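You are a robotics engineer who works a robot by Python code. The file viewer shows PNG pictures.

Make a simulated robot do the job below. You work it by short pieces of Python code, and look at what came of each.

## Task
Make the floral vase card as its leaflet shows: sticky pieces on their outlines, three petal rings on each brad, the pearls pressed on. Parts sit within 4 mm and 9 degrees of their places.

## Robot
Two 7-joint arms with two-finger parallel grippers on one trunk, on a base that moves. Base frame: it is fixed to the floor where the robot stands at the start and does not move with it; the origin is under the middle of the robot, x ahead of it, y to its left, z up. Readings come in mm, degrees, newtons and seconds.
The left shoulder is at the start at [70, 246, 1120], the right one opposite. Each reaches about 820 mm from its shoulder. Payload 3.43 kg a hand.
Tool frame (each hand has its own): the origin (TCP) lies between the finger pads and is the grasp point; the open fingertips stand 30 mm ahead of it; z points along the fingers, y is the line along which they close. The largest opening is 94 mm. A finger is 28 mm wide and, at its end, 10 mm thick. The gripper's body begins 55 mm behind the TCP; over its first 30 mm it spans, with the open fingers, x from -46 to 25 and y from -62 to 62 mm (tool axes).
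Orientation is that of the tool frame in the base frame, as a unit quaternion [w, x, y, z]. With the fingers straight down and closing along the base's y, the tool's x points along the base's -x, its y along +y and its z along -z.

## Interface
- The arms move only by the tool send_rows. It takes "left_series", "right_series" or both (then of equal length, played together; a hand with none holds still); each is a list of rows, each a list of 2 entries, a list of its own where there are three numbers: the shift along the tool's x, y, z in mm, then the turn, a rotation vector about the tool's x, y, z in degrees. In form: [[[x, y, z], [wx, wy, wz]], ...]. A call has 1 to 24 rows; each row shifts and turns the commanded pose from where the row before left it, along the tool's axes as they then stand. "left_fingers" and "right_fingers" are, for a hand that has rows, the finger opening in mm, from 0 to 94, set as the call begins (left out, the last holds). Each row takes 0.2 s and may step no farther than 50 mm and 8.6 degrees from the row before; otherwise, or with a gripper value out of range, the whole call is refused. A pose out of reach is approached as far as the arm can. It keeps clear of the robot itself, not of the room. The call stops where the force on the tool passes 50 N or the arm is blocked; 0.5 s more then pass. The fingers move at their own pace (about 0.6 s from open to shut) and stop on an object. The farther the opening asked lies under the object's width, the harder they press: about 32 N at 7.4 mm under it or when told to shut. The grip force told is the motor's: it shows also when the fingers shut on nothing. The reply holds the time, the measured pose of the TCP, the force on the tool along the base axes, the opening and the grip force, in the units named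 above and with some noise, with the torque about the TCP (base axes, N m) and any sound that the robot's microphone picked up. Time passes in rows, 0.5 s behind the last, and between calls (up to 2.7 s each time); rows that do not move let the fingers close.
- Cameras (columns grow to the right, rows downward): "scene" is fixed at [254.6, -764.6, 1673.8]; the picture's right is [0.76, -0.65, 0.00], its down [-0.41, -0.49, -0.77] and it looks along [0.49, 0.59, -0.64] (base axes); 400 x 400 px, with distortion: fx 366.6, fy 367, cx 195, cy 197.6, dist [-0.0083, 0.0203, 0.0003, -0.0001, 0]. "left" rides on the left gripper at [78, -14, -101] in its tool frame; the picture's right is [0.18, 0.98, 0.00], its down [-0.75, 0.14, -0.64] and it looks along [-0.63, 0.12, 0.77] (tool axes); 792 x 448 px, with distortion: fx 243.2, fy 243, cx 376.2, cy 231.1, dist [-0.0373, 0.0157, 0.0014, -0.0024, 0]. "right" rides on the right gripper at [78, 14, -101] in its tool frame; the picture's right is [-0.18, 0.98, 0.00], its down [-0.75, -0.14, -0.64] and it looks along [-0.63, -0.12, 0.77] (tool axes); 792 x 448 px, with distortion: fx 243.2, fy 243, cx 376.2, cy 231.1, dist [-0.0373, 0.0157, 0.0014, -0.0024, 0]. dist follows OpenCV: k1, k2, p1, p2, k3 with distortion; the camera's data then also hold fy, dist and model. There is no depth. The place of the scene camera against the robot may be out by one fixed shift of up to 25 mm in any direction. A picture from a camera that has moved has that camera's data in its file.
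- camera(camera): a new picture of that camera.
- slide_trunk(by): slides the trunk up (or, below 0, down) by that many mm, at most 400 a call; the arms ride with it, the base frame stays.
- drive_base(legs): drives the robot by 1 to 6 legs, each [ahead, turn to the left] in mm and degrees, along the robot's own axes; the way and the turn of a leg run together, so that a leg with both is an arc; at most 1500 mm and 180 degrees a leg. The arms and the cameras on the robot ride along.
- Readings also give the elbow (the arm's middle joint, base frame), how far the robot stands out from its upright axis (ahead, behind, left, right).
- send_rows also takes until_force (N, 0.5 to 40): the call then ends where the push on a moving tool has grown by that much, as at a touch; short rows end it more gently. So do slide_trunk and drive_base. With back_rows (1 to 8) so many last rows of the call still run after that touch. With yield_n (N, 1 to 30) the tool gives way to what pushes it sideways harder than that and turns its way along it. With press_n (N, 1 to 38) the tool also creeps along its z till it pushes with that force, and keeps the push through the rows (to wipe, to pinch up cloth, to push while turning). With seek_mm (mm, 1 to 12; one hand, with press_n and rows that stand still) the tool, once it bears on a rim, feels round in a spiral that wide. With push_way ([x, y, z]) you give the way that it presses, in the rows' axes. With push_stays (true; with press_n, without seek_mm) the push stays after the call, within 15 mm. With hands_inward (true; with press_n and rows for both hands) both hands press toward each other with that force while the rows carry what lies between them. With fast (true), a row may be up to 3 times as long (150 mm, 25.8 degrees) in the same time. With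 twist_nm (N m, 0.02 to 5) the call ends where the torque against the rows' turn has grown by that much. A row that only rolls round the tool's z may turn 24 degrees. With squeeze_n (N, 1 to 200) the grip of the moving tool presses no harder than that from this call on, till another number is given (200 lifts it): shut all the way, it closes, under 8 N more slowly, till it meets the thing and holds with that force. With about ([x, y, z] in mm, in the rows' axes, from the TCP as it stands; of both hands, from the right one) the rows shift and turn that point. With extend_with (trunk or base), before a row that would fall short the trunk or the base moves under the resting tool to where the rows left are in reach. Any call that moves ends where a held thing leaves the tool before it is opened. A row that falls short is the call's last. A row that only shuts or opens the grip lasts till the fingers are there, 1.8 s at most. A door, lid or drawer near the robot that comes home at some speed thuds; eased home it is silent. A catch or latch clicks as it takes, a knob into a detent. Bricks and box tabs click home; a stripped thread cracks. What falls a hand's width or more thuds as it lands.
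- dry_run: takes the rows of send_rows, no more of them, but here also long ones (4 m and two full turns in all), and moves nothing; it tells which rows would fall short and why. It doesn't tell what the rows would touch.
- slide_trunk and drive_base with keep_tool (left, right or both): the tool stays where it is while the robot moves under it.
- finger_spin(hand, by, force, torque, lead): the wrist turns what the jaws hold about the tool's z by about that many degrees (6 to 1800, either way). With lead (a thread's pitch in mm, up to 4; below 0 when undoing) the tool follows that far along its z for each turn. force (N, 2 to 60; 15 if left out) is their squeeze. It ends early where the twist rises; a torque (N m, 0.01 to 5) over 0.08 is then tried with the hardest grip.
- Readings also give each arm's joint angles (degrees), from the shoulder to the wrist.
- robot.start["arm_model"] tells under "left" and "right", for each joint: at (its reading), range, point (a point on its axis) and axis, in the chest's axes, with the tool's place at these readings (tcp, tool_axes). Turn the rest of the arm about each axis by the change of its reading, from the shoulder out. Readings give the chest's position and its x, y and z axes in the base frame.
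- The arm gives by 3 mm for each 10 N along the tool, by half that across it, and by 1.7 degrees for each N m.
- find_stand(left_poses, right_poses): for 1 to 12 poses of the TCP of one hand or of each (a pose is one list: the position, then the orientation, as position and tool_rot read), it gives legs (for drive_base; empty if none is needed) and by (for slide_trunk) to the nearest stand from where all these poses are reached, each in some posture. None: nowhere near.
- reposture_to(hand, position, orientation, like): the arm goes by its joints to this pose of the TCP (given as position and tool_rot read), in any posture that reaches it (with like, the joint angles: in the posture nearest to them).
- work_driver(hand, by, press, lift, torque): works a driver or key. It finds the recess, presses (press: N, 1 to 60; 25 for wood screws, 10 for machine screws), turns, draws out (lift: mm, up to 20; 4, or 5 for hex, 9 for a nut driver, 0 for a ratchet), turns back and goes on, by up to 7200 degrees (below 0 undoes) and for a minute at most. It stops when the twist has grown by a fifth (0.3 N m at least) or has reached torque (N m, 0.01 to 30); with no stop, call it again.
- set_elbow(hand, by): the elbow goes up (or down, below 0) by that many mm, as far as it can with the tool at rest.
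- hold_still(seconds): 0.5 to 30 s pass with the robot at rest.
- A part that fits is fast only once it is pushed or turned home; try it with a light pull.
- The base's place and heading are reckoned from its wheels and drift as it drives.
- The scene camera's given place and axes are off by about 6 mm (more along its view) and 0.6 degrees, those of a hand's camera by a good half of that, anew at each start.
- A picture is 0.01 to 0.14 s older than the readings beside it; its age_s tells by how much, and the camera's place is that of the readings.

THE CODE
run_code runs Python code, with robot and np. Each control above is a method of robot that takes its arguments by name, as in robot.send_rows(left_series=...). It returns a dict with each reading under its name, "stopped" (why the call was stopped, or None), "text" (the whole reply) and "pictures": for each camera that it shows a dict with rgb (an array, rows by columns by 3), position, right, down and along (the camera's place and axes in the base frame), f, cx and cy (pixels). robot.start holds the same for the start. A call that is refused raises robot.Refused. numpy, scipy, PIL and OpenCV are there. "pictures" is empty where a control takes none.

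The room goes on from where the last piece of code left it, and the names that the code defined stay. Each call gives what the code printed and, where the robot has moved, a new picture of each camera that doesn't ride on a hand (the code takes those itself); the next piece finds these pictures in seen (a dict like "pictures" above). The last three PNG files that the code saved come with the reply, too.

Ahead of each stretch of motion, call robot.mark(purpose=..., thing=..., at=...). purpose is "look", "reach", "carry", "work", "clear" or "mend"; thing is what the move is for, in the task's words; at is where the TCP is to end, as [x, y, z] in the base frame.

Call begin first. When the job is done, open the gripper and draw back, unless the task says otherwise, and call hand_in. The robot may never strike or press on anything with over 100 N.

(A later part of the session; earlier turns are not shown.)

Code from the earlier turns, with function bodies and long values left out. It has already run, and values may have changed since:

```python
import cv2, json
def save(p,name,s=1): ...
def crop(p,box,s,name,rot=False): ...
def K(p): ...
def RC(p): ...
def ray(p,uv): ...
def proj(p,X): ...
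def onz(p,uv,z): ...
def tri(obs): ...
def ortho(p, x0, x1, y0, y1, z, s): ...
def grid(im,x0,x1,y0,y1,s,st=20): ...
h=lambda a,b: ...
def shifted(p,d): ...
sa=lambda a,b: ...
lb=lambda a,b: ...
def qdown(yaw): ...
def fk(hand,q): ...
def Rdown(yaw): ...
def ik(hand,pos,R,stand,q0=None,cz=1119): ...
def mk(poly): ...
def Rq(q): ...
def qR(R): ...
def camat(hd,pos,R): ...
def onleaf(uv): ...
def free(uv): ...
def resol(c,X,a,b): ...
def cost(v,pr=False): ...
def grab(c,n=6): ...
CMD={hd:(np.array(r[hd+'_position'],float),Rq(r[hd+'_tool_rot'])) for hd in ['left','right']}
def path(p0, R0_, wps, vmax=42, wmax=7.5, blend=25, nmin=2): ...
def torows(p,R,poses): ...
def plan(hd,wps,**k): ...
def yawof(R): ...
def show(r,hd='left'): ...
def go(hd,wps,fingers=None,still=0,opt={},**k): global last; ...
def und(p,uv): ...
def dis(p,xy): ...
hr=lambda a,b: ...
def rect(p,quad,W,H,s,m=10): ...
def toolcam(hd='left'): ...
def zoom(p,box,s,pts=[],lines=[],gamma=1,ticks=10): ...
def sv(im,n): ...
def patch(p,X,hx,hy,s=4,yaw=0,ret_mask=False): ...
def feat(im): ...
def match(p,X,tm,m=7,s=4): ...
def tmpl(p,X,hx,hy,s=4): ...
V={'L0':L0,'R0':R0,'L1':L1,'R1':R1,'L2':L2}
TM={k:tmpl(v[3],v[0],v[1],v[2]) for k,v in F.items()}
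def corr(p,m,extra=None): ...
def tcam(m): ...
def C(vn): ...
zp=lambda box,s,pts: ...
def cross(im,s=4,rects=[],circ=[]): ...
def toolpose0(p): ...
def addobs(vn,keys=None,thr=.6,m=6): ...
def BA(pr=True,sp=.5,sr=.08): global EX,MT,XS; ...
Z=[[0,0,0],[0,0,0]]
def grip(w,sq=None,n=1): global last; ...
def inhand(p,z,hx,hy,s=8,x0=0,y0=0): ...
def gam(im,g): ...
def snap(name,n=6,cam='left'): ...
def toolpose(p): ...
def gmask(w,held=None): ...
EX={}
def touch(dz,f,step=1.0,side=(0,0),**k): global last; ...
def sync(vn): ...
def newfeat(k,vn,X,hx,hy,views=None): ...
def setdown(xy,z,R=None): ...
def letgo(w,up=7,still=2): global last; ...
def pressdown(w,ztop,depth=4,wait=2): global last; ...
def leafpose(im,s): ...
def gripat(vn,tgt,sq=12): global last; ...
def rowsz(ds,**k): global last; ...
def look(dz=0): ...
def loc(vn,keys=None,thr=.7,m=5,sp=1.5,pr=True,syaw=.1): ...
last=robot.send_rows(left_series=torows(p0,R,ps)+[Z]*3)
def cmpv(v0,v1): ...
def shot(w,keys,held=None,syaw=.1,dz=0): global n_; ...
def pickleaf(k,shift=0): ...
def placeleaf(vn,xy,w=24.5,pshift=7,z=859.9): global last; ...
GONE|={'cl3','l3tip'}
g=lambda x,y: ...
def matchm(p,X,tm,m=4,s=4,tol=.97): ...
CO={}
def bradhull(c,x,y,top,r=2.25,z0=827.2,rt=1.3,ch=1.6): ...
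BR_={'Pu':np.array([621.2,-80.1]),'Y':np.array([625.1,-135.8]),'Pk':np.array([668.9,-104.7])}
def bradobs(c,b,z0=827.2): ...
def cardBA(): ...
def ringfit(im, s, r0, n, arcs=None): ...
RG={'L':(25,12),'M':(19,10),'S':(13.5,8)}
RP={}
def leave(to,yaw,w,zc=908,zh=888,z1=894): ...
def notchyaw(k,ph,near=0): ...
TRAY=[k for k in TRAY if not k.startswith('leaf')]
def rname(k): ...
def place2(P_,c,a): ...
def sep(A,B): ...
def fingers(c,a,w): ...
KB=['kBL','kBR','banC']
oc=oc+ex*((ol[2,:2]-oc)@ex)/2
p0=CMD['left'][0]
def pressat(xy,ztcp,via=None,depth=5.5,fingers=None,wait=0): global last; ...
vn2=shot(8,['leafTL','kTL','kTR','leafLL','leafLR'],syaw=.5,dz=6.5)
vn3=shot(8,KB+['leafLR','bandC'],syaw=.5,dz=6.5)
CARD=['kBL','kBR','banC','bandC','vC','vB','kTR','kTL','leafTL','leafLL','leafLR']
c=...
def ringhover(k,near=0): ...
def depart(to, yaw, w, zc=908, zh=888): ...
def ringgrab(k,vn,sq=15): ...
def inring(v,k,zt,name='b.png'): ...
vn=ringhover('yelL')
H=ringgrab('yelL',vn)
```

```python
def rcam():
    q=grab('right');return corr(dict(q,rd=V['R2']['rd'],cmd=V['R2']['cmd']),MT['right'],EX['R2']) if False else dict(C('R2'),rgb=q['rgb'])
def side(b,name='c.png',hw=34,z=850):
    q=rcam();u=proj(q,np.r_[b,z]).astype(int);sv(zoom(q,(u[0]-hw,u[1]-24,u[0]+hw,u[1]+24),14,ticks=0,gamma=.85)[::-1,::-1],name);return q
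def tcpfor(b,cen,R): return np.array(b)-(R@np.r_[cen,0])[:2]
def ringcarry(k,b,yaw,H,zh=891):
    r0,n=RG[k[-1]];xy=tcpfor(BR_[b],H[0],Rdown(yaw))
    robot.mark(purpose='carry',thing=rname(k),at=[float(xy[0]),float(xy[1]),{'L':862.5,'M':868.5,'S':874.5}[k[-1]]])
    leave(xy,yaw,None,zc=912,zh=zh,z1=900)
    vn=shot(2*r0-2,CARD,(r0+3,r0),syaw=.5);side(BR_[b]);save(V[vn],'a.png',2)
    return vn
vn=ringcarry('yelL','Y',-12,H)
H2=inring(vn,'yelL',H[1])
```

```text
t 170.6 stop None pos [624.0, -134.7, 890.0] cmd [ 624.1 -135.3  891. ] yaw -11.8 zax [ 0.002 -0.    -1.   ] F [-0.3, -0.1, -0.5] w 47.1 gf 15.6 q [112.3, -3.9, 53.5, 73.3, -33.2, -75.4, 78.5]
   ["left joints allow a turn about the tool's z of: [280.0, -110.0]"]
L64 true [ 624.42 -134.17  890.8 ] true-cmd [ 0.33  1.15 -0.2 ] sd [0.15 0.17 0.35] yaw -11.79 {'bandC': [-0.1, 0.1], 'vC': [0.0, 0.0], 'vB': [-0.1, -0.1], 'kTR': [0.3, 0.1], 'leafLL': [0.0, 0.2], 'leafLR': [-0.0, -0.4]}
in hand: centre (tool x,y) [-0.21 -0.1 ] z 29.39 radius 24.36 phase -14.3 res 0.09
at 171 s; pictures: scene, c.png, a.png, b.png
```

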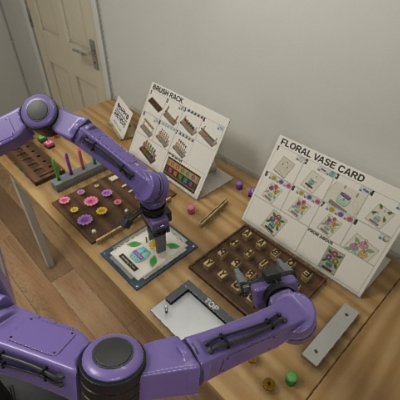

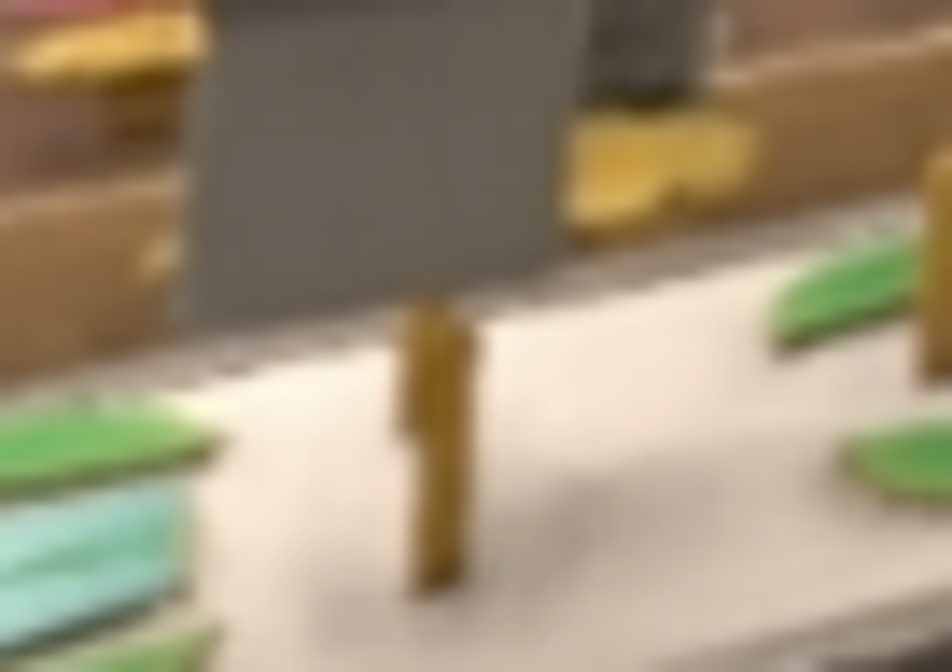

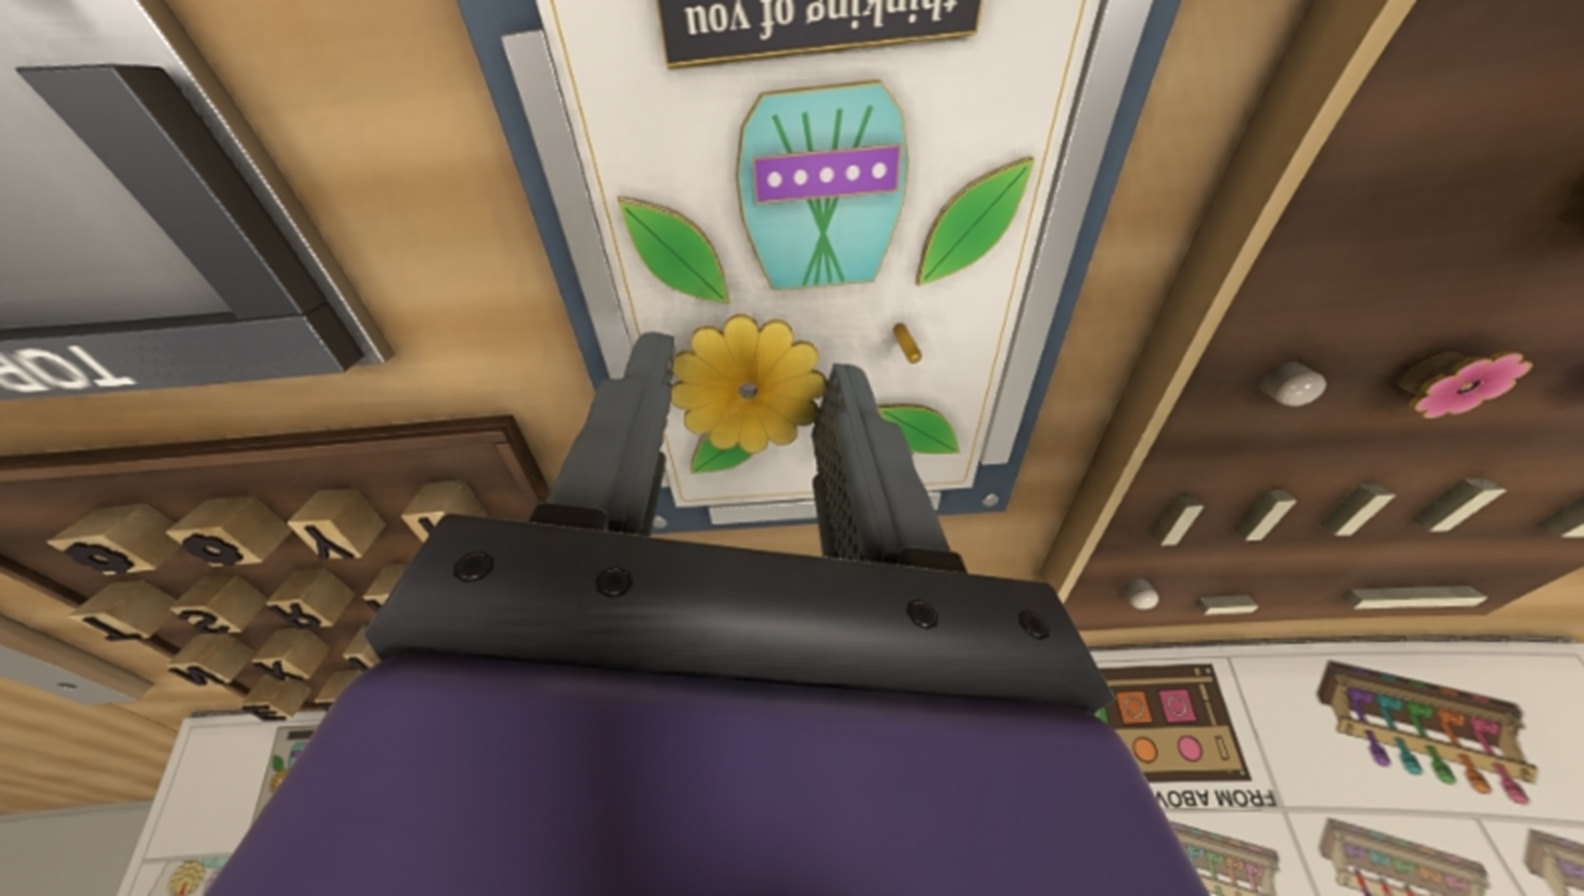

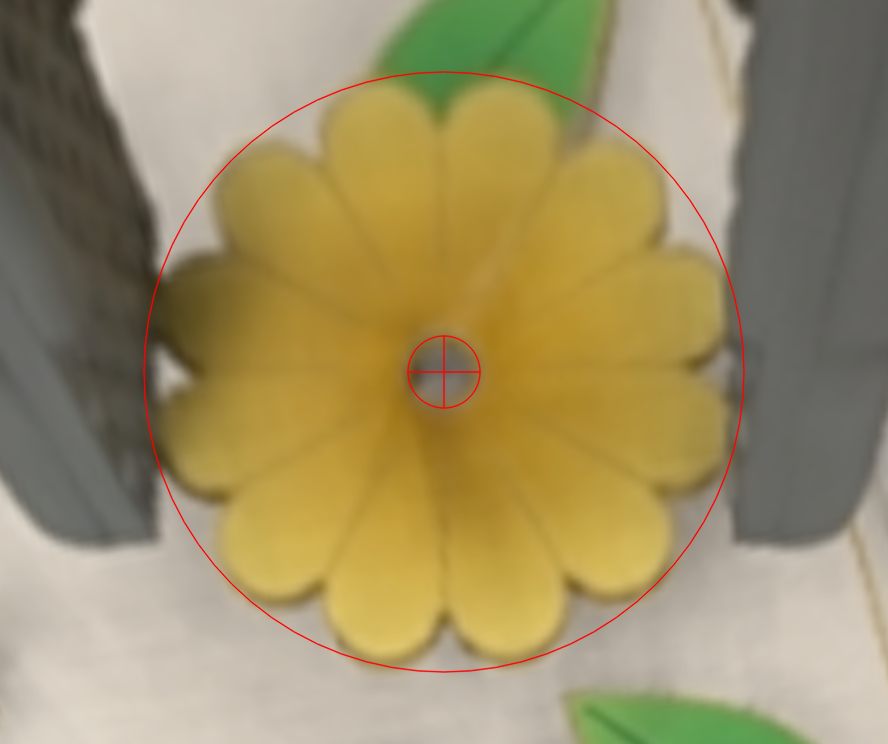

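```python
def thread(k,b,vn,H,zpre=887.5,zseat=863.5,fin=True):
    global last
    r0,n=RG[k[-1]]
    c=sync(vn);R=CMD['left'][1];xy=tcpfor(BR_[b],H[0],c['R']);e=xy-c['t'][:2];print('miss',e.round(2))
    if np.linalg.norm(e)>.45 or c['t'][2]-zpre>5:
        go('left',[(np.r_[xy,zpre],None)],nmin=2)
        vn=shot(2*r0-2,CARD,(r0+3,r0),syaw=.5);c=sync(vn);xy=tcpfor(BR_[b],H[0],c['R']);e=xy-c['t'][:2];print('miss',e.round(2))
    p=CMD['left'][0];assert np.linalg.norm(e)<1.6
    zs=list(np.arange(p[2]-1.2,881.5,-1.5));zs+=list(np.linspace(zs[-1],zseat,max(2,int(np.ceil((zs[-1]-zseat)/3.5))+1))[1:])
    ps=([(np.r_[xy,p[2]],R)] if np.linalg.norm(e)>.3 else [])+[(np.r_[xy,z],R) for z in zs]
    last=robot.send_rows(left_series=torows(p,R,ps),until_force=3);CMD['left']=ps[-1]
    if last['stopped']: CMD['left']=(np.r_[xy,last['left_position'][2]],R)
    show(last);print(last['left_torque'])
    vn=shot(2*r0-2,CARD,(r0+3,r0),syaw=.5);c=C(vn);print('hole-brad',((c['t']+c['R']@np.r_[H[0],H[1]])[:2]-BR_[b]).round(2))
    inring(vn,k,H[1]);side(BR_[b],z=842)
    return vn
H=((H[0]+H2[0])/2,H[1],H[2])
vn=thread('yelL','Y',vn,H)
```

```text
miss [-0.23 -1.11]
t 171.4 stop None pos [623.4, -135.4, 887.5] cmd [ 624.2 -135.3  887.5] yaw -11.8 zax [ 0.002  0.002 -1.   ] F [0.1, -1.3, 0.3] w 47.1 gf 15.0 q [112.1, -4.3, 53.3, 73.1, -33.4, -75.0, 78.5]
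   ["left joints allow a turn about the tool's z of: [280.0, -110.0]"]
L65 true [ 623.87 -135.75  887.77] true-cmd [-0.31 -0.47  0.27] sd [0.14 0.15 0.31] yaw -11.80 {'bandC': [-0.1, 0.1], 'vC': [0.0, -0.0], 'vB': [-0.1, -0.1], 'kTR': [0.4, 0.2], 'kTL': [-0.2, 0.0], 'leafLL': [0.0, 0.1], 'leafLR': [-0.0, -0.3]}
miss [0.31 0.47]
t 174.0 stop None pos [624.0, -134.4, 863.2] cmd [ 624.2 -135.3  863.5] yaw -11.8 zax [ 0.002  0.002 -1.   ] F [-0.2, 0.1, 0.0] w 47.1 gf 15.8 q [109.8, -5.2, 51.5, 72.3, -35.0, -72.2, 77.6]
   ["left joints allow a turn about the tool's z of: [270.0, -110.0]"]
[0.0, -0.02, -0.04]
L66 true [ 623.93 -135.15  863.14] true-cmd [-0.26  0.13 -0.36] sd [0.18 0.22 0.49] yaw -11.96 {'bandC': [-0.0, 0.1], 'vC': [0.1, -0.0], 'vB': [-0.1, -0.1], 'leafLL': [-0.0, 0.1]}
hole-brad [-0.21  0.17]
in hand: centre (tool x,y) [-0.28 -0.01] z 29.39 radius 24.59 phase -14.1 res 0.10
at 174 s; pictures: scene, b.png, c.png
```

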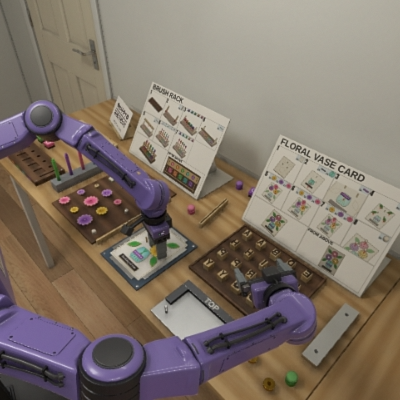

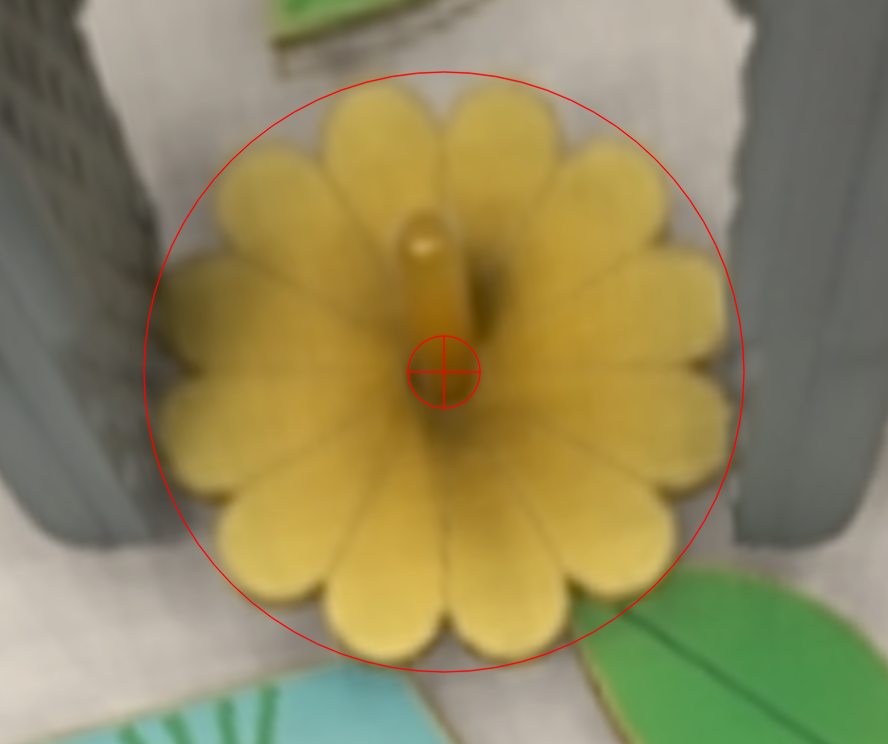

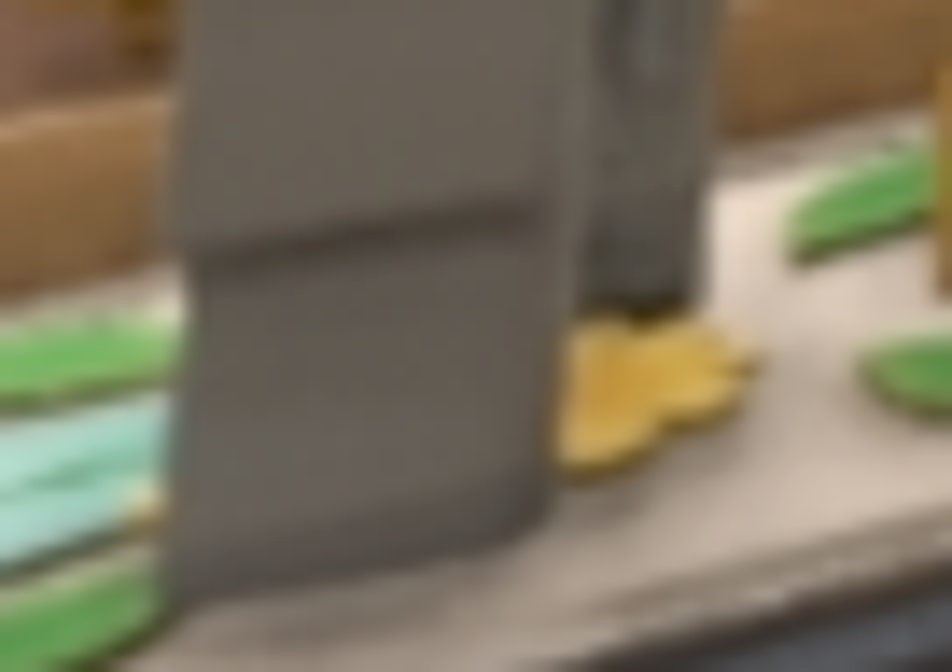

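```python
sync(vn)
rowsz([.7,.7,.6,0,0])
vn=shot(48,CARD,(28,25),syaw=.5);inring(vn,'yelL',H[1])
```

```text
t 175.1 stop None pos [623.1, -134.5, 862.5] cmd [ 623.9 -135.1  861.1] yaw -11.8 zax [ 0.002  0.002 -1.   ] F [0.0, 1.0, 0.4] w 47.1 gf 15.4 q [109.6, -5.4, 51.5, 72.1, -35.1, -72.1, 77.5]
   ["left joints allow a turn about the tool's z of: [270.0, -110.0]"]
L67 true [ 624.12 -135.56  861.58] true-cmd [ 0.2  -0.41  0.44] sd [0.18 0.22 0.48] yaw -11.99 {'bandC': [-0.0, 0.1], 'vC': [0.2, -0.0], 'vB': [-0.1, -0.1], 'leafLL': [-0.0, 0.1]}
in hand: centre (tool x,y) [-0.26  0.  ] z 29.39 radius 24.54 phase -14.1 res 0.08
at 175 s; pictures: scene, b.png
```

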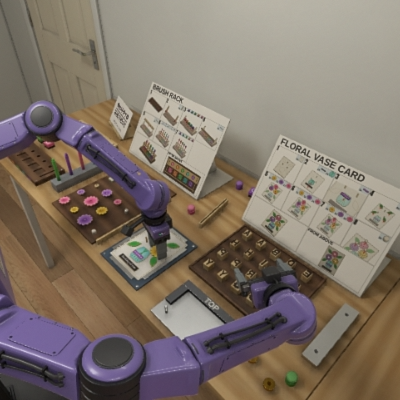

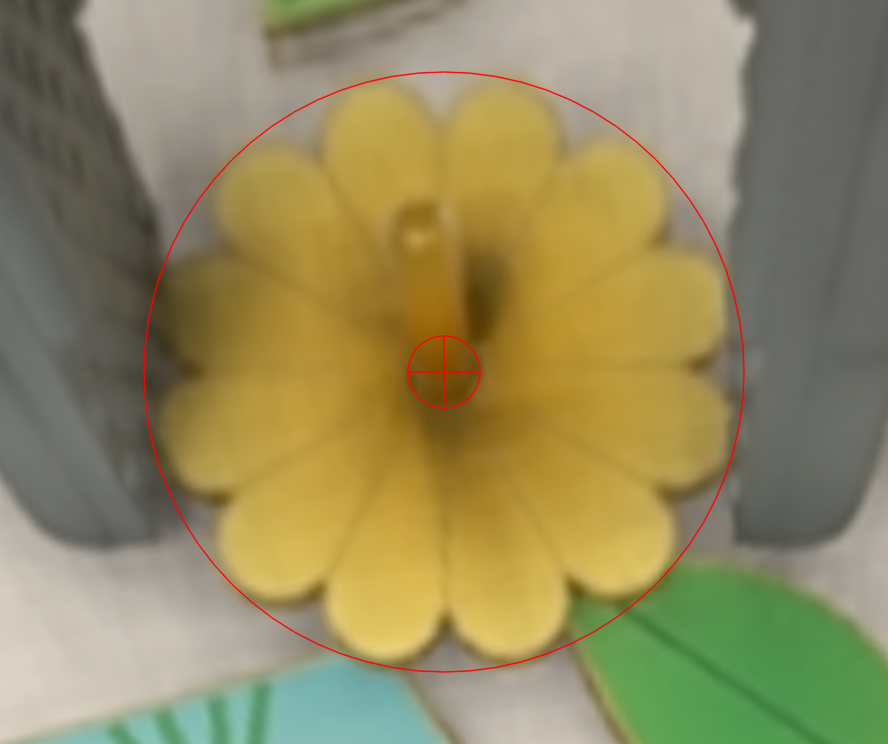

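```python
def release(k,b,w):
    global last
    robot.mark(purpose='clear',thing=rname(k),at=[float(x) for x in CMD['left'][0]+[0,0,30]])
    last=robot.send_rows(left_series=[Z],left_fingers=w,squeeze_n=200);show(last)
    vn=shot(w,CARD,syaw=.5);c=C(vn);r0,n=RG[k[-1]];zt=ZT[k[-1]]
    o=ringfit(patch(c,np.r_[BR_[b],zt],36,36,8,3.8),8,r0,n,arcs=[(180,55),(0,25)]);print('on brad: offset',o[0].round(2),'radius %.2f phase %.1f'%o[1:3])
    sv(cross(patch(c,np.r_[BR_[b],zt],32,36,10,3.8),10,circ=[r0]),'d.png');return vn
ZT={'L':832.2,'M':837.2,'S':842.2}
sync(vn);vn=release('yelL','Y',58)
# sharper templates for the tray from the close pictures
for k,v in [('pinkL','L61'),('yelM','L61'),('purS','L61'),('pinkS','L24'),('purM','L42')]:
    r0,n=RG[k[-1]];c=C(v);X=RP[k][0];o=ringfit(patch(c,X,36,36,8),8,r0,n);X=X+np.r_[o[0],0];RP[k]=(X,o[2]);print(k,X.round(2),np.round(o[1:4],2))
    XS[k]=X.copy();TM[k]=tmpl(c,X,r0+1.5,r0+1.5)
vn=ringhover('pinkL',near=10)
q=rcam();sv(zoom(q,(480,10,720,130),5,ticks=0,gamma=.9)[::-1,::-1],'c.png')
```

```text
t 175.7 stop None pos [623.3, -134.8, 862.2] cmd [ 624.1 -135.6  861.6] yaw -11.8 zax [ 0.002  0.002 -1.   ] F [-0.6, -0.5, -1.2] w 57.6 gf 0.1 q [109.5, -5.4, 51.4, 72.0, -35.1, -72.1, 77.4]
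   ["left joints allow a turn about the tool's z of: [270.0, -110.0]"]
L68 true [ 624.28 -135.69  861.21] true-cmd [ 0.16 -0.13 -0.37] sd [0.13 0.15 0.35] yaw -11.95 {'bandC': [-0.1, 0.1], 'vC': [0.0, 0.0], 'vB': [-0.1, -0.2], 'leafLL': [0.1, 0.1], 'leafLR': [0.2, -0.1]}
on brad: offset [-0.04 -0.09] radius 24.54 phase 0.0
pinkL [574.39 193.55 839.3 ] [25.1   3.84  0.05]
yelM [578.98 125.64 839.3 ] [19.05  0.86  0.04]
purS [569.82 261.38 839.3 ] [13.69  9.82  0.04]
pinkS [642.78 130.22 839.3 ] [13.67 -7.08  0.06]
purM [638.07 198.   839.3 ] [ 19.2  -16.33   0.06]
t 178.4 stop None pos [574.3, 194.5, 890.1] cmd [574.4 193.5 890. ] yaw 18.5 zax [-0.002 -0.002 -1.   ] F [-0.4, -0.8, -0.1] w 57.6 gf 0.0 q [144.7, 45.8, 20.0, 123.4, -52.1, -62.2, 91.0]
   ["left joints allow a turn about the tool's z of: [280.0, -160.0]"]
L69 true [574.05 192.16 889.92] true-cmd [-0.34 -1.38 -0.08] sd [0.15 0.19 0.35] yaw 18.73 {'purM': [0.2, 0.1], 'pinkL': [-0.1, -0.1], 'pinkM': [0.0, -0.1], 'yelS': [-0.0, 0.0]}
ring (array([-0.0066406 ,  0.07064643]), np.float64(25.042025725467006), np.float64(-14.8066632446161), 0.07847002478764731, np.float64(5.433876861948734))
(array([574.36490256, 193.61186352, 839.3       ]), np.float64(4.033082250431239)) yaw 18.83974549504734 19.033082250431235
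at 178 s; pictures: scene, d.png, a.png, c.png
```

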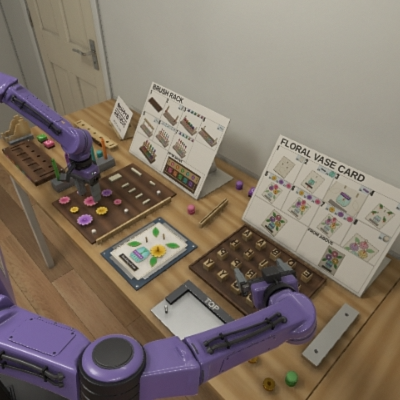

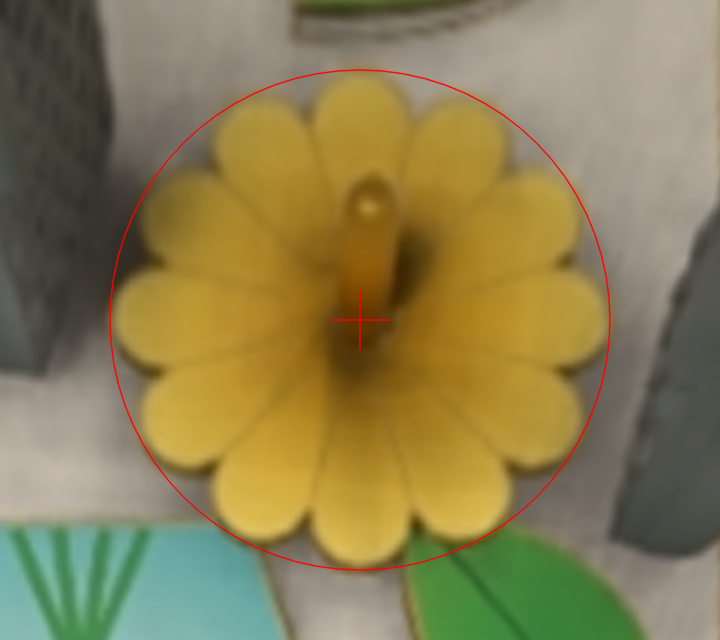

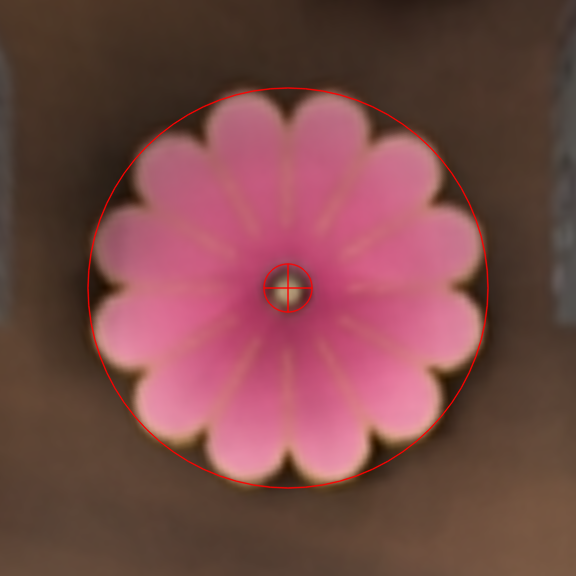

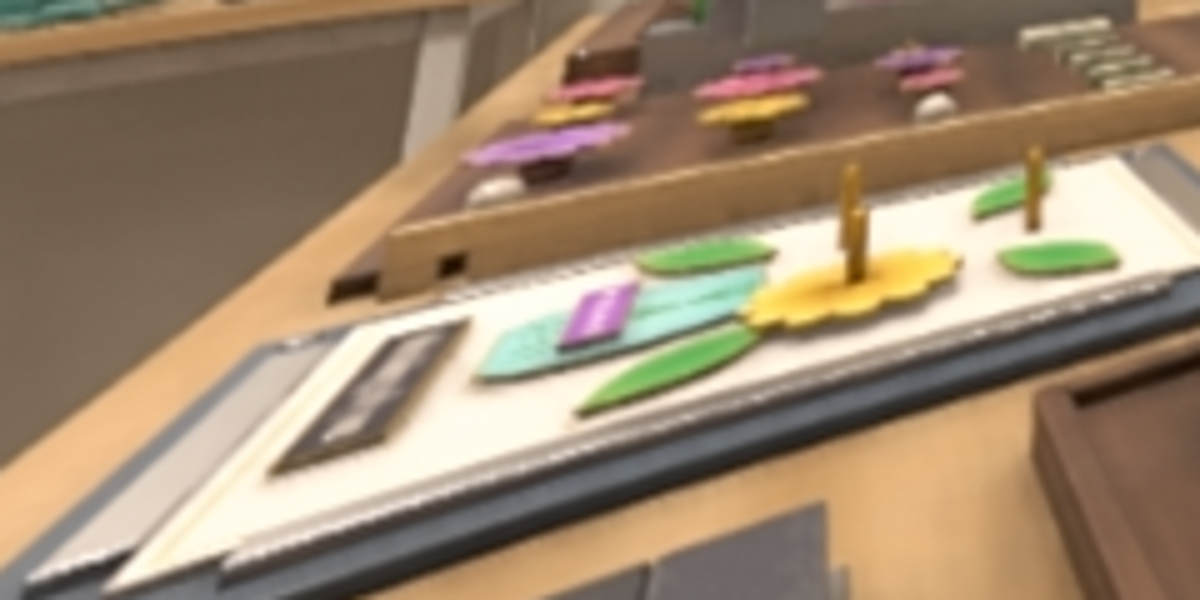

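```python
H=ringgrab('pinkL',vn)
assert 45<last['left_gripper_width']<50
yaw=18.8-(H[2]%30-15);print(yaw)
vn=ringcarry('pinkL','Pk',yaw,H,zh=889)
H2=inring(vn,'pinkL',H[1])
```

```text
t 179.8 stop None pos [573.6, 195.1, 867.9] cmd [574.4 193.6 868.5] yaw 19.1 zax [-0.003  0.004 -1.   ] F [-0.9, -0.1, -1.1] w 57.6 gf 0.1 q [140.7, 45.3, 20.1, 122.4, -55.8, -59.2, 92.0]
   ["left joints allow a turn about the tool's z of: [280.0, -170.0]"]
L70 true [574.92 193.77 868.48] true-cmd [ 0.56  0.16 -0.02] sd [0.13 0.29 0.57] yaw 19.17 {'pinkM': [0.1, -0.1], 'yelS': [-0.1, 0.1]}
t 181.0 stop None pos [573.0, 194.5, 868.6] cmd [574.4 193.6 868.5] yaw 19.2 zax [-0.002  0.002 -1.   ] F [-0.6, 0.4, 0.1] w 46.2 gf 15.0 q [140.9, 45.4, 19.9, 122.6, -55.9, -59.2, 92.0]
   ["left joints allow a turn about the tool's z of: [280.0, -170.0]"]
L71 true [574.16 194.07 868.74] true-cmd [-0.2   0.46  0.24] sd [0.12 0.14 0.26] yaw 19.20 {'yelM': [0.1, 0.1], 'pinkM': [0.1, -0.2], 'yelS': [-0.2, 0.1]}
in hand: centre (tool x,y) [0.41 0.05] z 29.44 radius 25.21 phase 14.5 res 0.10
19.324198324918694
t 183.7 stop None pos [667.0, -104.3, 888.7] cmd [ 669.  -104.3  889. ] yaw 19.1 zax [ 0.004 -0.001 -1.   ] F [0.1, -0.1, 0.1] w 46.2 gf 15.3 q [113.3, -3.4, 46.9, 68.2, -26.7, -74.1, 99.4]
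   ["left joints allow a turn about the tool's z of: [300.0, -90.0]"]
L72 true [ 667.26 -104.03  889.26] true-cmd [-1.72  0.31  0.26] sd [0.17 0.2  0.35] yaw 19.19 {'vC': [-0.2, -0.0], 'kTR': [0.1, -0.1], 'leafLL': [0.2, 0.1]}
in hand: centre (tool x,y) [-0.41 -0.79] z 29.44 radius 25.56 phase 12.2 res 0.42
at 184 s; pictures: scene, c.png, a.png, b.png
```

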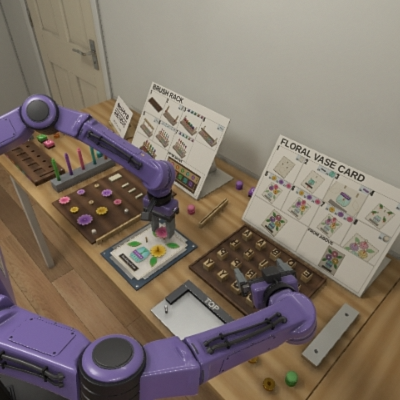

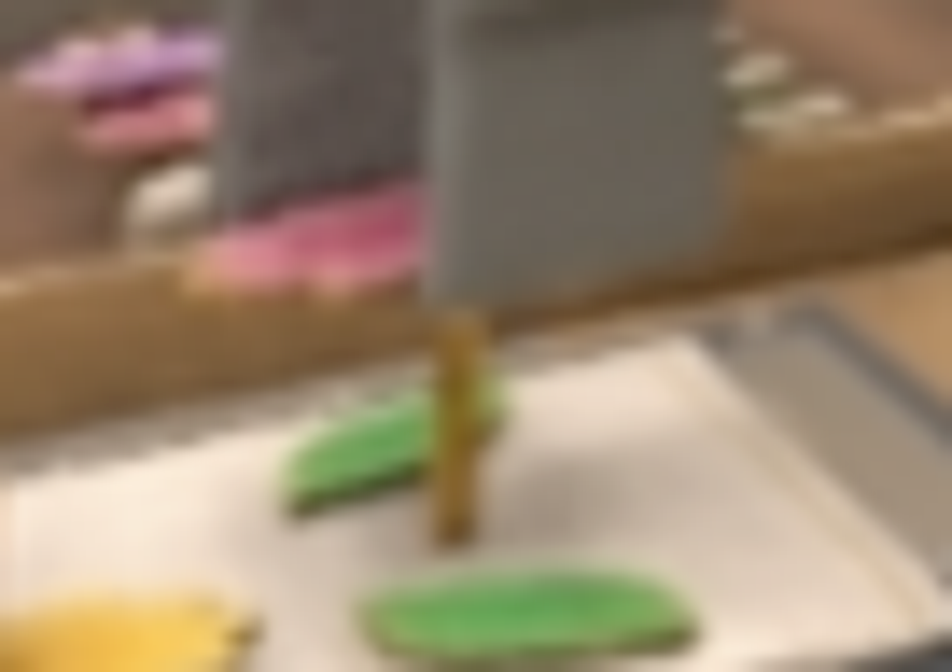

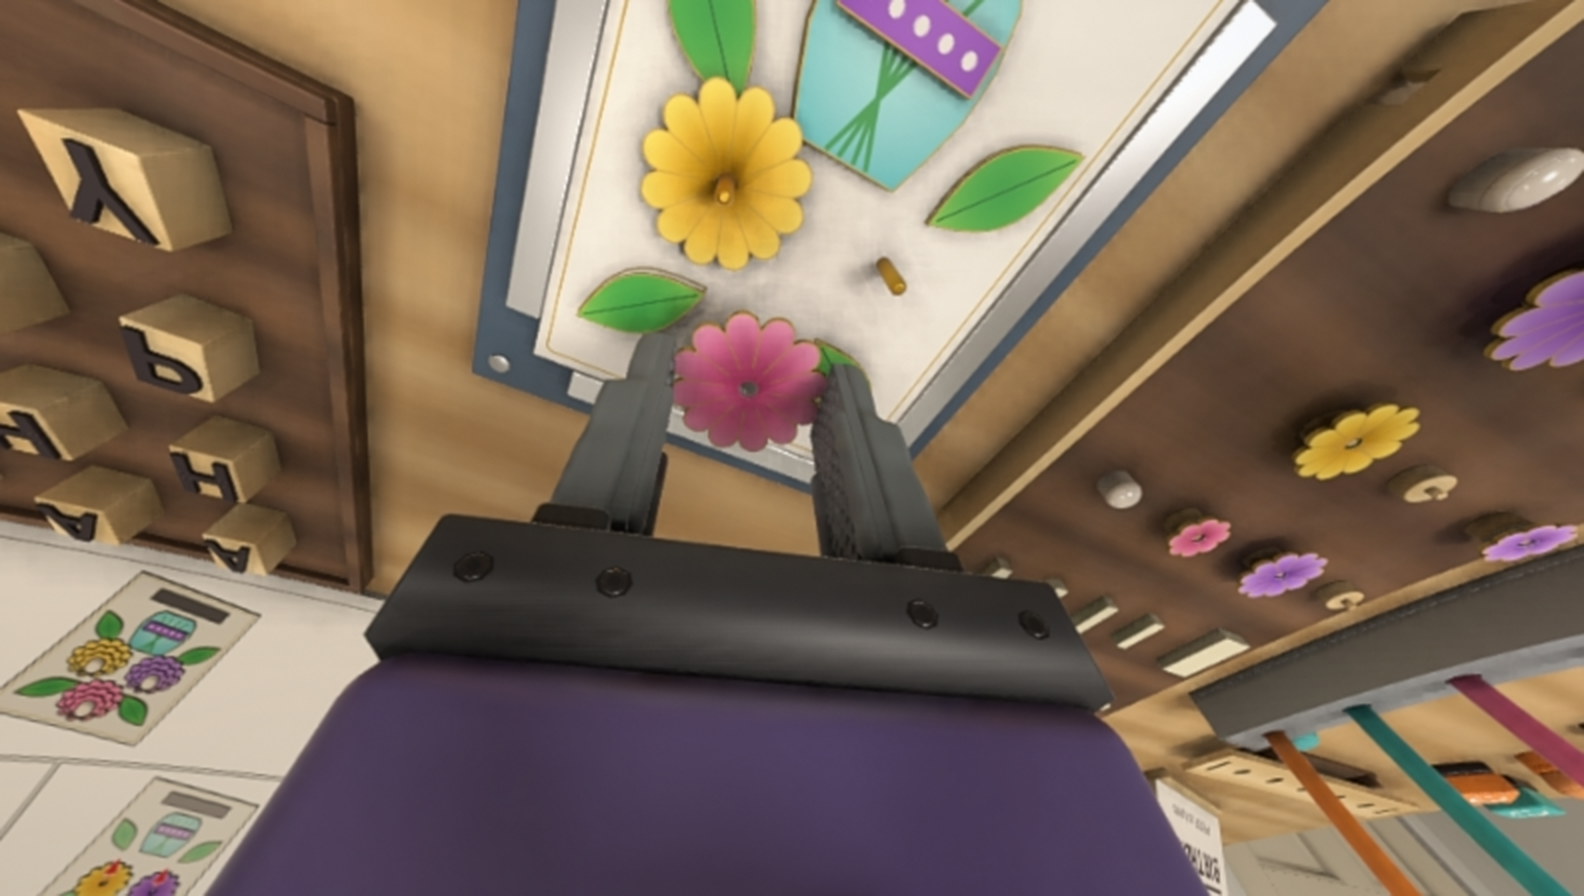

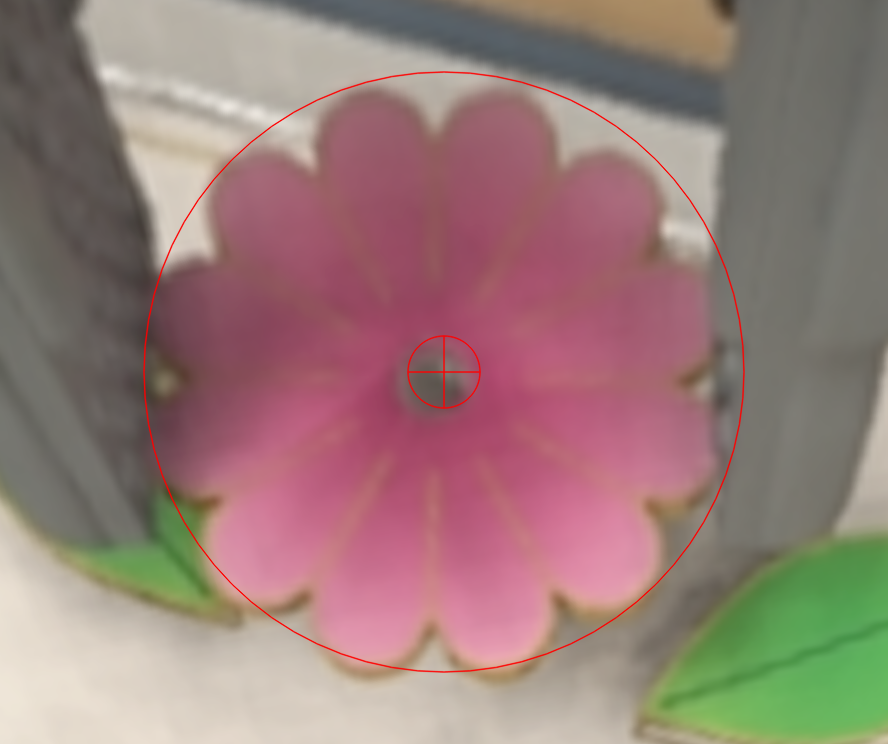

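```python
def slip(v0,v1,k,H):
    r0,n=RG[k[-1]];s=8;g=lambda v,hh:cv2.cvtColor(inhand(V[v],H[1],hh,hh,s,x0=H[0][0],y0=H[0][1]),cv2.COLOR_RGB2LAB).astype(np.float32)
    def F_(L):
        ch=np.hypot(L[...,1]-128,L[...,2]-128) if not k.startswith('yel') else L[...,2]-128
        return np.clip(cv2.GaussianBlur(ch,(0,0),1.5),8,26)
    a=F_(g(v0,r0+1))[:,int(.35*r0*s):-int(.35*r0*s)];b=F_(g(v1,r0+4))[:,int(.35*r0*s):-int(.35*r0*s)]
    c=cv2.matchTemplate(b,a,cv2.TM_CCOEFF_NORMED);i,j=np.unravel_index(c.argmax(),c.shape)
    print('slip (tool x,y)',(i-3*s)/s,-(j-3*s)/s,'ncc %.2f'%c.max())
    return np.array([(i-3*s)/s,-(j-3*s)/s])
def showring(v,k,H,name='b.png'):
    r0,n=RG[k[-1]];sv(cross(gam(inhand(V[v],H[1],r0+6,r0+12,12,x0=H[0][0],y0=H[0][1]),.8),12,circ=[r0,3]),name)
slip('L71',vn,'pinkL',H)
print(bradobs(C(vn),BR_['Pu']))
newfeat('leafTR',vn,(675,-150,829.6),12,13,[vn]);CARD+=['leafTR']
def thread(k,b,vn,H,zpre=887,zseat=862.8):
    global last
    r0,n=RG[k[-1]]
    c=sync(vn);R=CMD['left'][1];xy=tcpfor(BR_[b],H[0],c['R']);e=xy-c['t'][:2];print('miss',e.round(2))
    if np.linalg.norm(e)>.7 or c['t'][2]-zpre>4:
        go('left',[(np.r_[xy,zpre],None)],nmin=2)
        vn=shot(2*r0-2,CARD,(r0+3,r0),syaw=.5);c=sync(vn);xy=tcpfor(BR_[b],H[0],c['R']);e=xy-c['t'][:2];print('miss',e.round(2))
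    p=CMD['left'][0];assert np.linalg.norm(e)<1.6
    zs=list(np.arange(p[2]-1.2,881,-1.5));zs+=list(np.linspace(zs[-1],zseat,max(2,int(np.ceil((zs[-1]-zseat)/3.5))+1))[1:])
    ps=([(np.r_[xy,p[2]],R)] if np.linalg.norm(e)>.3 else [])+[(np.r_[xy,z],R) for z in zs]
    last=robot.send_rows(left_series=torows(p,R,ps),until_force=3);CMD['left']=ps[-1]
    if last['stopped']: CMD['left']=(np.r_[xy,last['left_position'][2]],R)
    show(last)
    vn=shot(2*r0-2,CARD,(r0+3,r0),syaw=.5);c=C(vn);print('hole-brad',((c['t']+c['R']@np.r_[H[0],H[1]])[:2]-BR_[b]).round(2),'ring face z %.1f'%(c['t'][2]-H[1]))
    showring(vn,k,H);side(BR_[b],z=842)
    return vn
vn=thread('pinkL','Pk',vn,H)
```

```text
slip (tool x,y) 0.125 0.0 ncc 0.96
(array([445.03150302, 137.81916953]), array([ 0.38555579, -0.10836908]), np.float64(0.8653278691593325))
leafTR []
miss [ 1.72 -0.31]
t 184.6 stop None pos [670.1, -102.2, 886.5] cmd [ 669.  -104.3  887. ] yaw 19.1 zax [ 0.004 -0.001 -1.   ] F [-0.4, -0.1, 0.8] w 46.2 gf 15.2 q [112.9, -3.5, 46.7, 67.6, -26.7, -74.1, 99.0]
   ["left joints allow a turn about the tool's z of: [300.0, -90.0]"]
L73 true [ 669.46 -103.63  887.15] true-cmd [0.49 0.7  0.15] sd [0.16 0.2  0.34] yaw 19.25 {'vC': [-0.2, 0.0], 'kTR': [0.0, -0.1], 'leafLL': [0.2, 0.0]}
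miss [-0.49 -0.7 ]
t 187.2 stop None pos [668.6, -104.6, 863.8] cmd [ 669.  -104.3  862.8] yaw 19.1 zax [ 0.004 -0.001 -1.   ] F [-0.3, 1.0, -0.1] w 46.1 gf 14.4 q [110.5, -4.6, 45.3, 66.6, -28.0, -71.5, 98.2]
   ["left joints allow a turn about the tool's z of: [290.0, -90.0]"]
L74 true [ 669.08 -104.21  863.92] true-cmd [0.1  0.13 1.12] sd [0.13 0.17 0.28] yaw 19.33 {'vC': [-0.2, 0.0], 'kTR': [0.0, -0.1], 'leafLL': [0.2, 0.1]}
hole-brad [0.18 0.11] ring face z 834.5
at 187 s; pictures: scene, b.png, c.png
```

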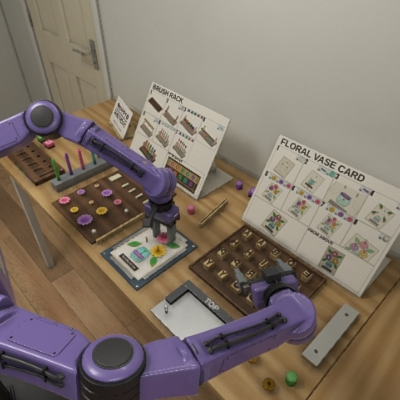

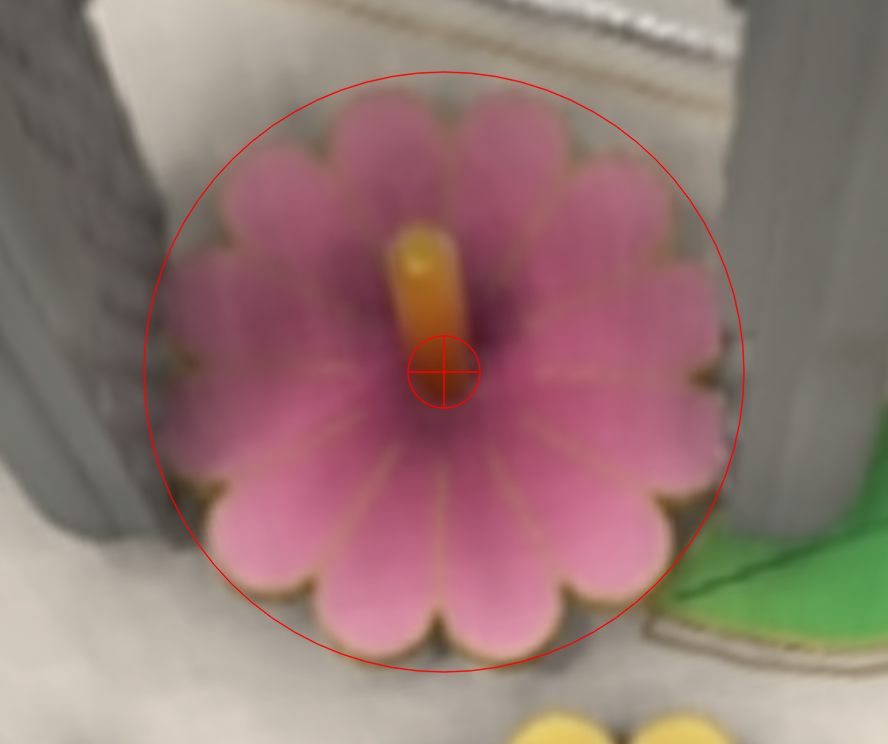

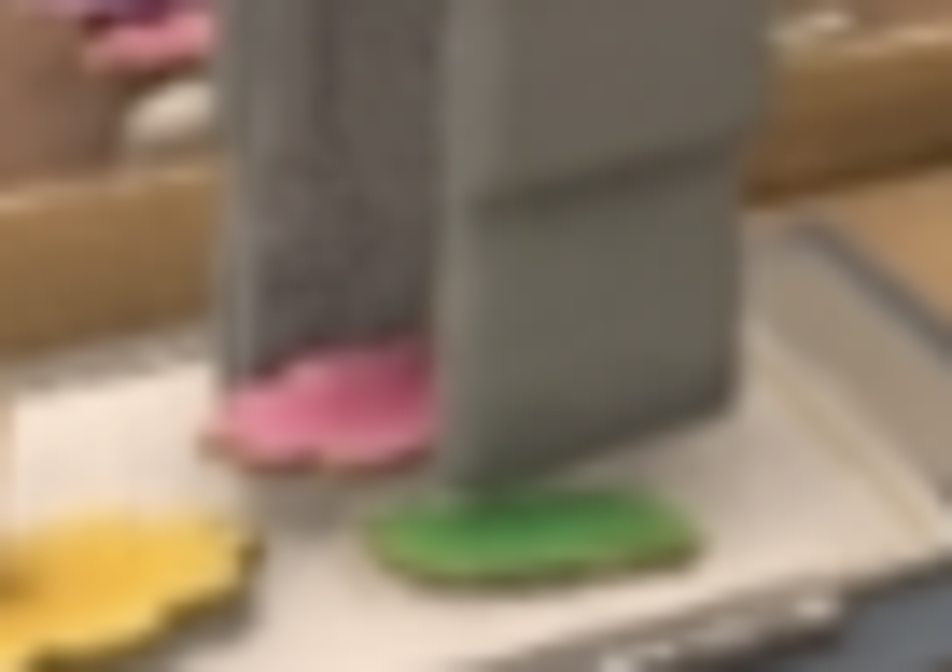

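```python
def lower(vn,H,zface):
    c=sync(vn);d=c['t'][2]-H[1]-zface
    if d>.5: rowsz([d])
lower(vn,H,833.0)
vn=release('pinkL','Pk',58)
for k,v in [('pinkM','L69'),('yelS','L69')]:
    r0,n=RG[k[-1]];c=C(v);X=RP[k][0];o=ringfit(patch(c,X,36,36,8),8,r0,n);X=X+np.r_[o[0],0];RP[k]=(X,o[2]);print(k,X.round(2),np.round(o[1:4],2))
    XS[k]=X.copy();TM[k]=tmpl(c,X,r0+1.5,r0+1.5)
vn=ringhover('purL',near=-20);save(V[vn],'b.png',2)
```

```text
t 187.9 stop None pos [668.2, -103.4, 862.4] cmd [ 669.1 -104.2  862.4] yaw 19.1 zax [ 0.004 -0.001 -1.   ] F [-0.1, -0.4, 0.7] w 46.1 gf 15.0 q [110.3, -4.6, 45.1, 66.6, -28.0, -71.3, 98.1]
   ["left joints allow a turn about the tool's z of: [290.0, -90.0]"]
t 188.4 stop None pos [668.2, -103.5, 862.3] cmd [ 669.1 -104.2  862.4] yaw 19.1 zax [ 0.004 -0.001 -1.   ] F [-0.5, 0.3, 0.2] w 58.0 gf 0.5 q [110.3, -4.7, 45.1, 66.5, -28.0, -71.5, 98.1]
   ["left joints allow a turn about the tool's z of: [290.0, -90.0]"]
L75 true [ 669.2  -104.68  862.56] true-cmd [ 0.12 -0.47  0.12] sd [0.14 0.39 0.64] yaw 19.26 {'vC': [-0.0, -0.0], 'leafLL': [0.0, 0.0]}
on brad: offset [-0.6  -0.12] radius 24.29 phase -1.1
pinkM [505.84 257.04 839.3 ] [19.13  2.94  0.09]
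yelS [510.64 189.22 839.3 ] [ 13.49 -18.08   0.03]
t 190.9 stop None pos [516.2, 121.5, 888.7] cmd [515.5 121.4 890. ] yaw -24.2 zax [ 0.002 -0.002 -1.   ] F [0.8, -0.3, 0.1] w 58.0 gf 0.1 q [136.4, 43.5, 34.8, 132.2, -58.4, -65.1, 69.7]
   ["left joints allow a turn about the tool's z of: [250.0, -190.0]"]
L76 true [516.94 120.12 889.31] true-cmd [ 1.42 -1.29 -0.69] sd [0.24 0.19 0.36] yaw -24.25 {'purS': [0.1, -0.1], 'pinkM': [-0.1, -0.0], 'yelS': [0.0, 0.1], 'purL': [-0.0, 0.1]}
ring (array([-0.61299323, -0.20901299]), np.float64(25.06529353153972), np.float64(14.944616650092815), 0.13571590067160288, np.float64(5.394451781210677))
(array([514.87302548, 121.47568059, 839.3       ]), np.float64(-9.429566518493825)) yaw -24.37418316858664 -24.42956651849383
at 191 s; pictures: scene, d.png, a.png, b.png
```

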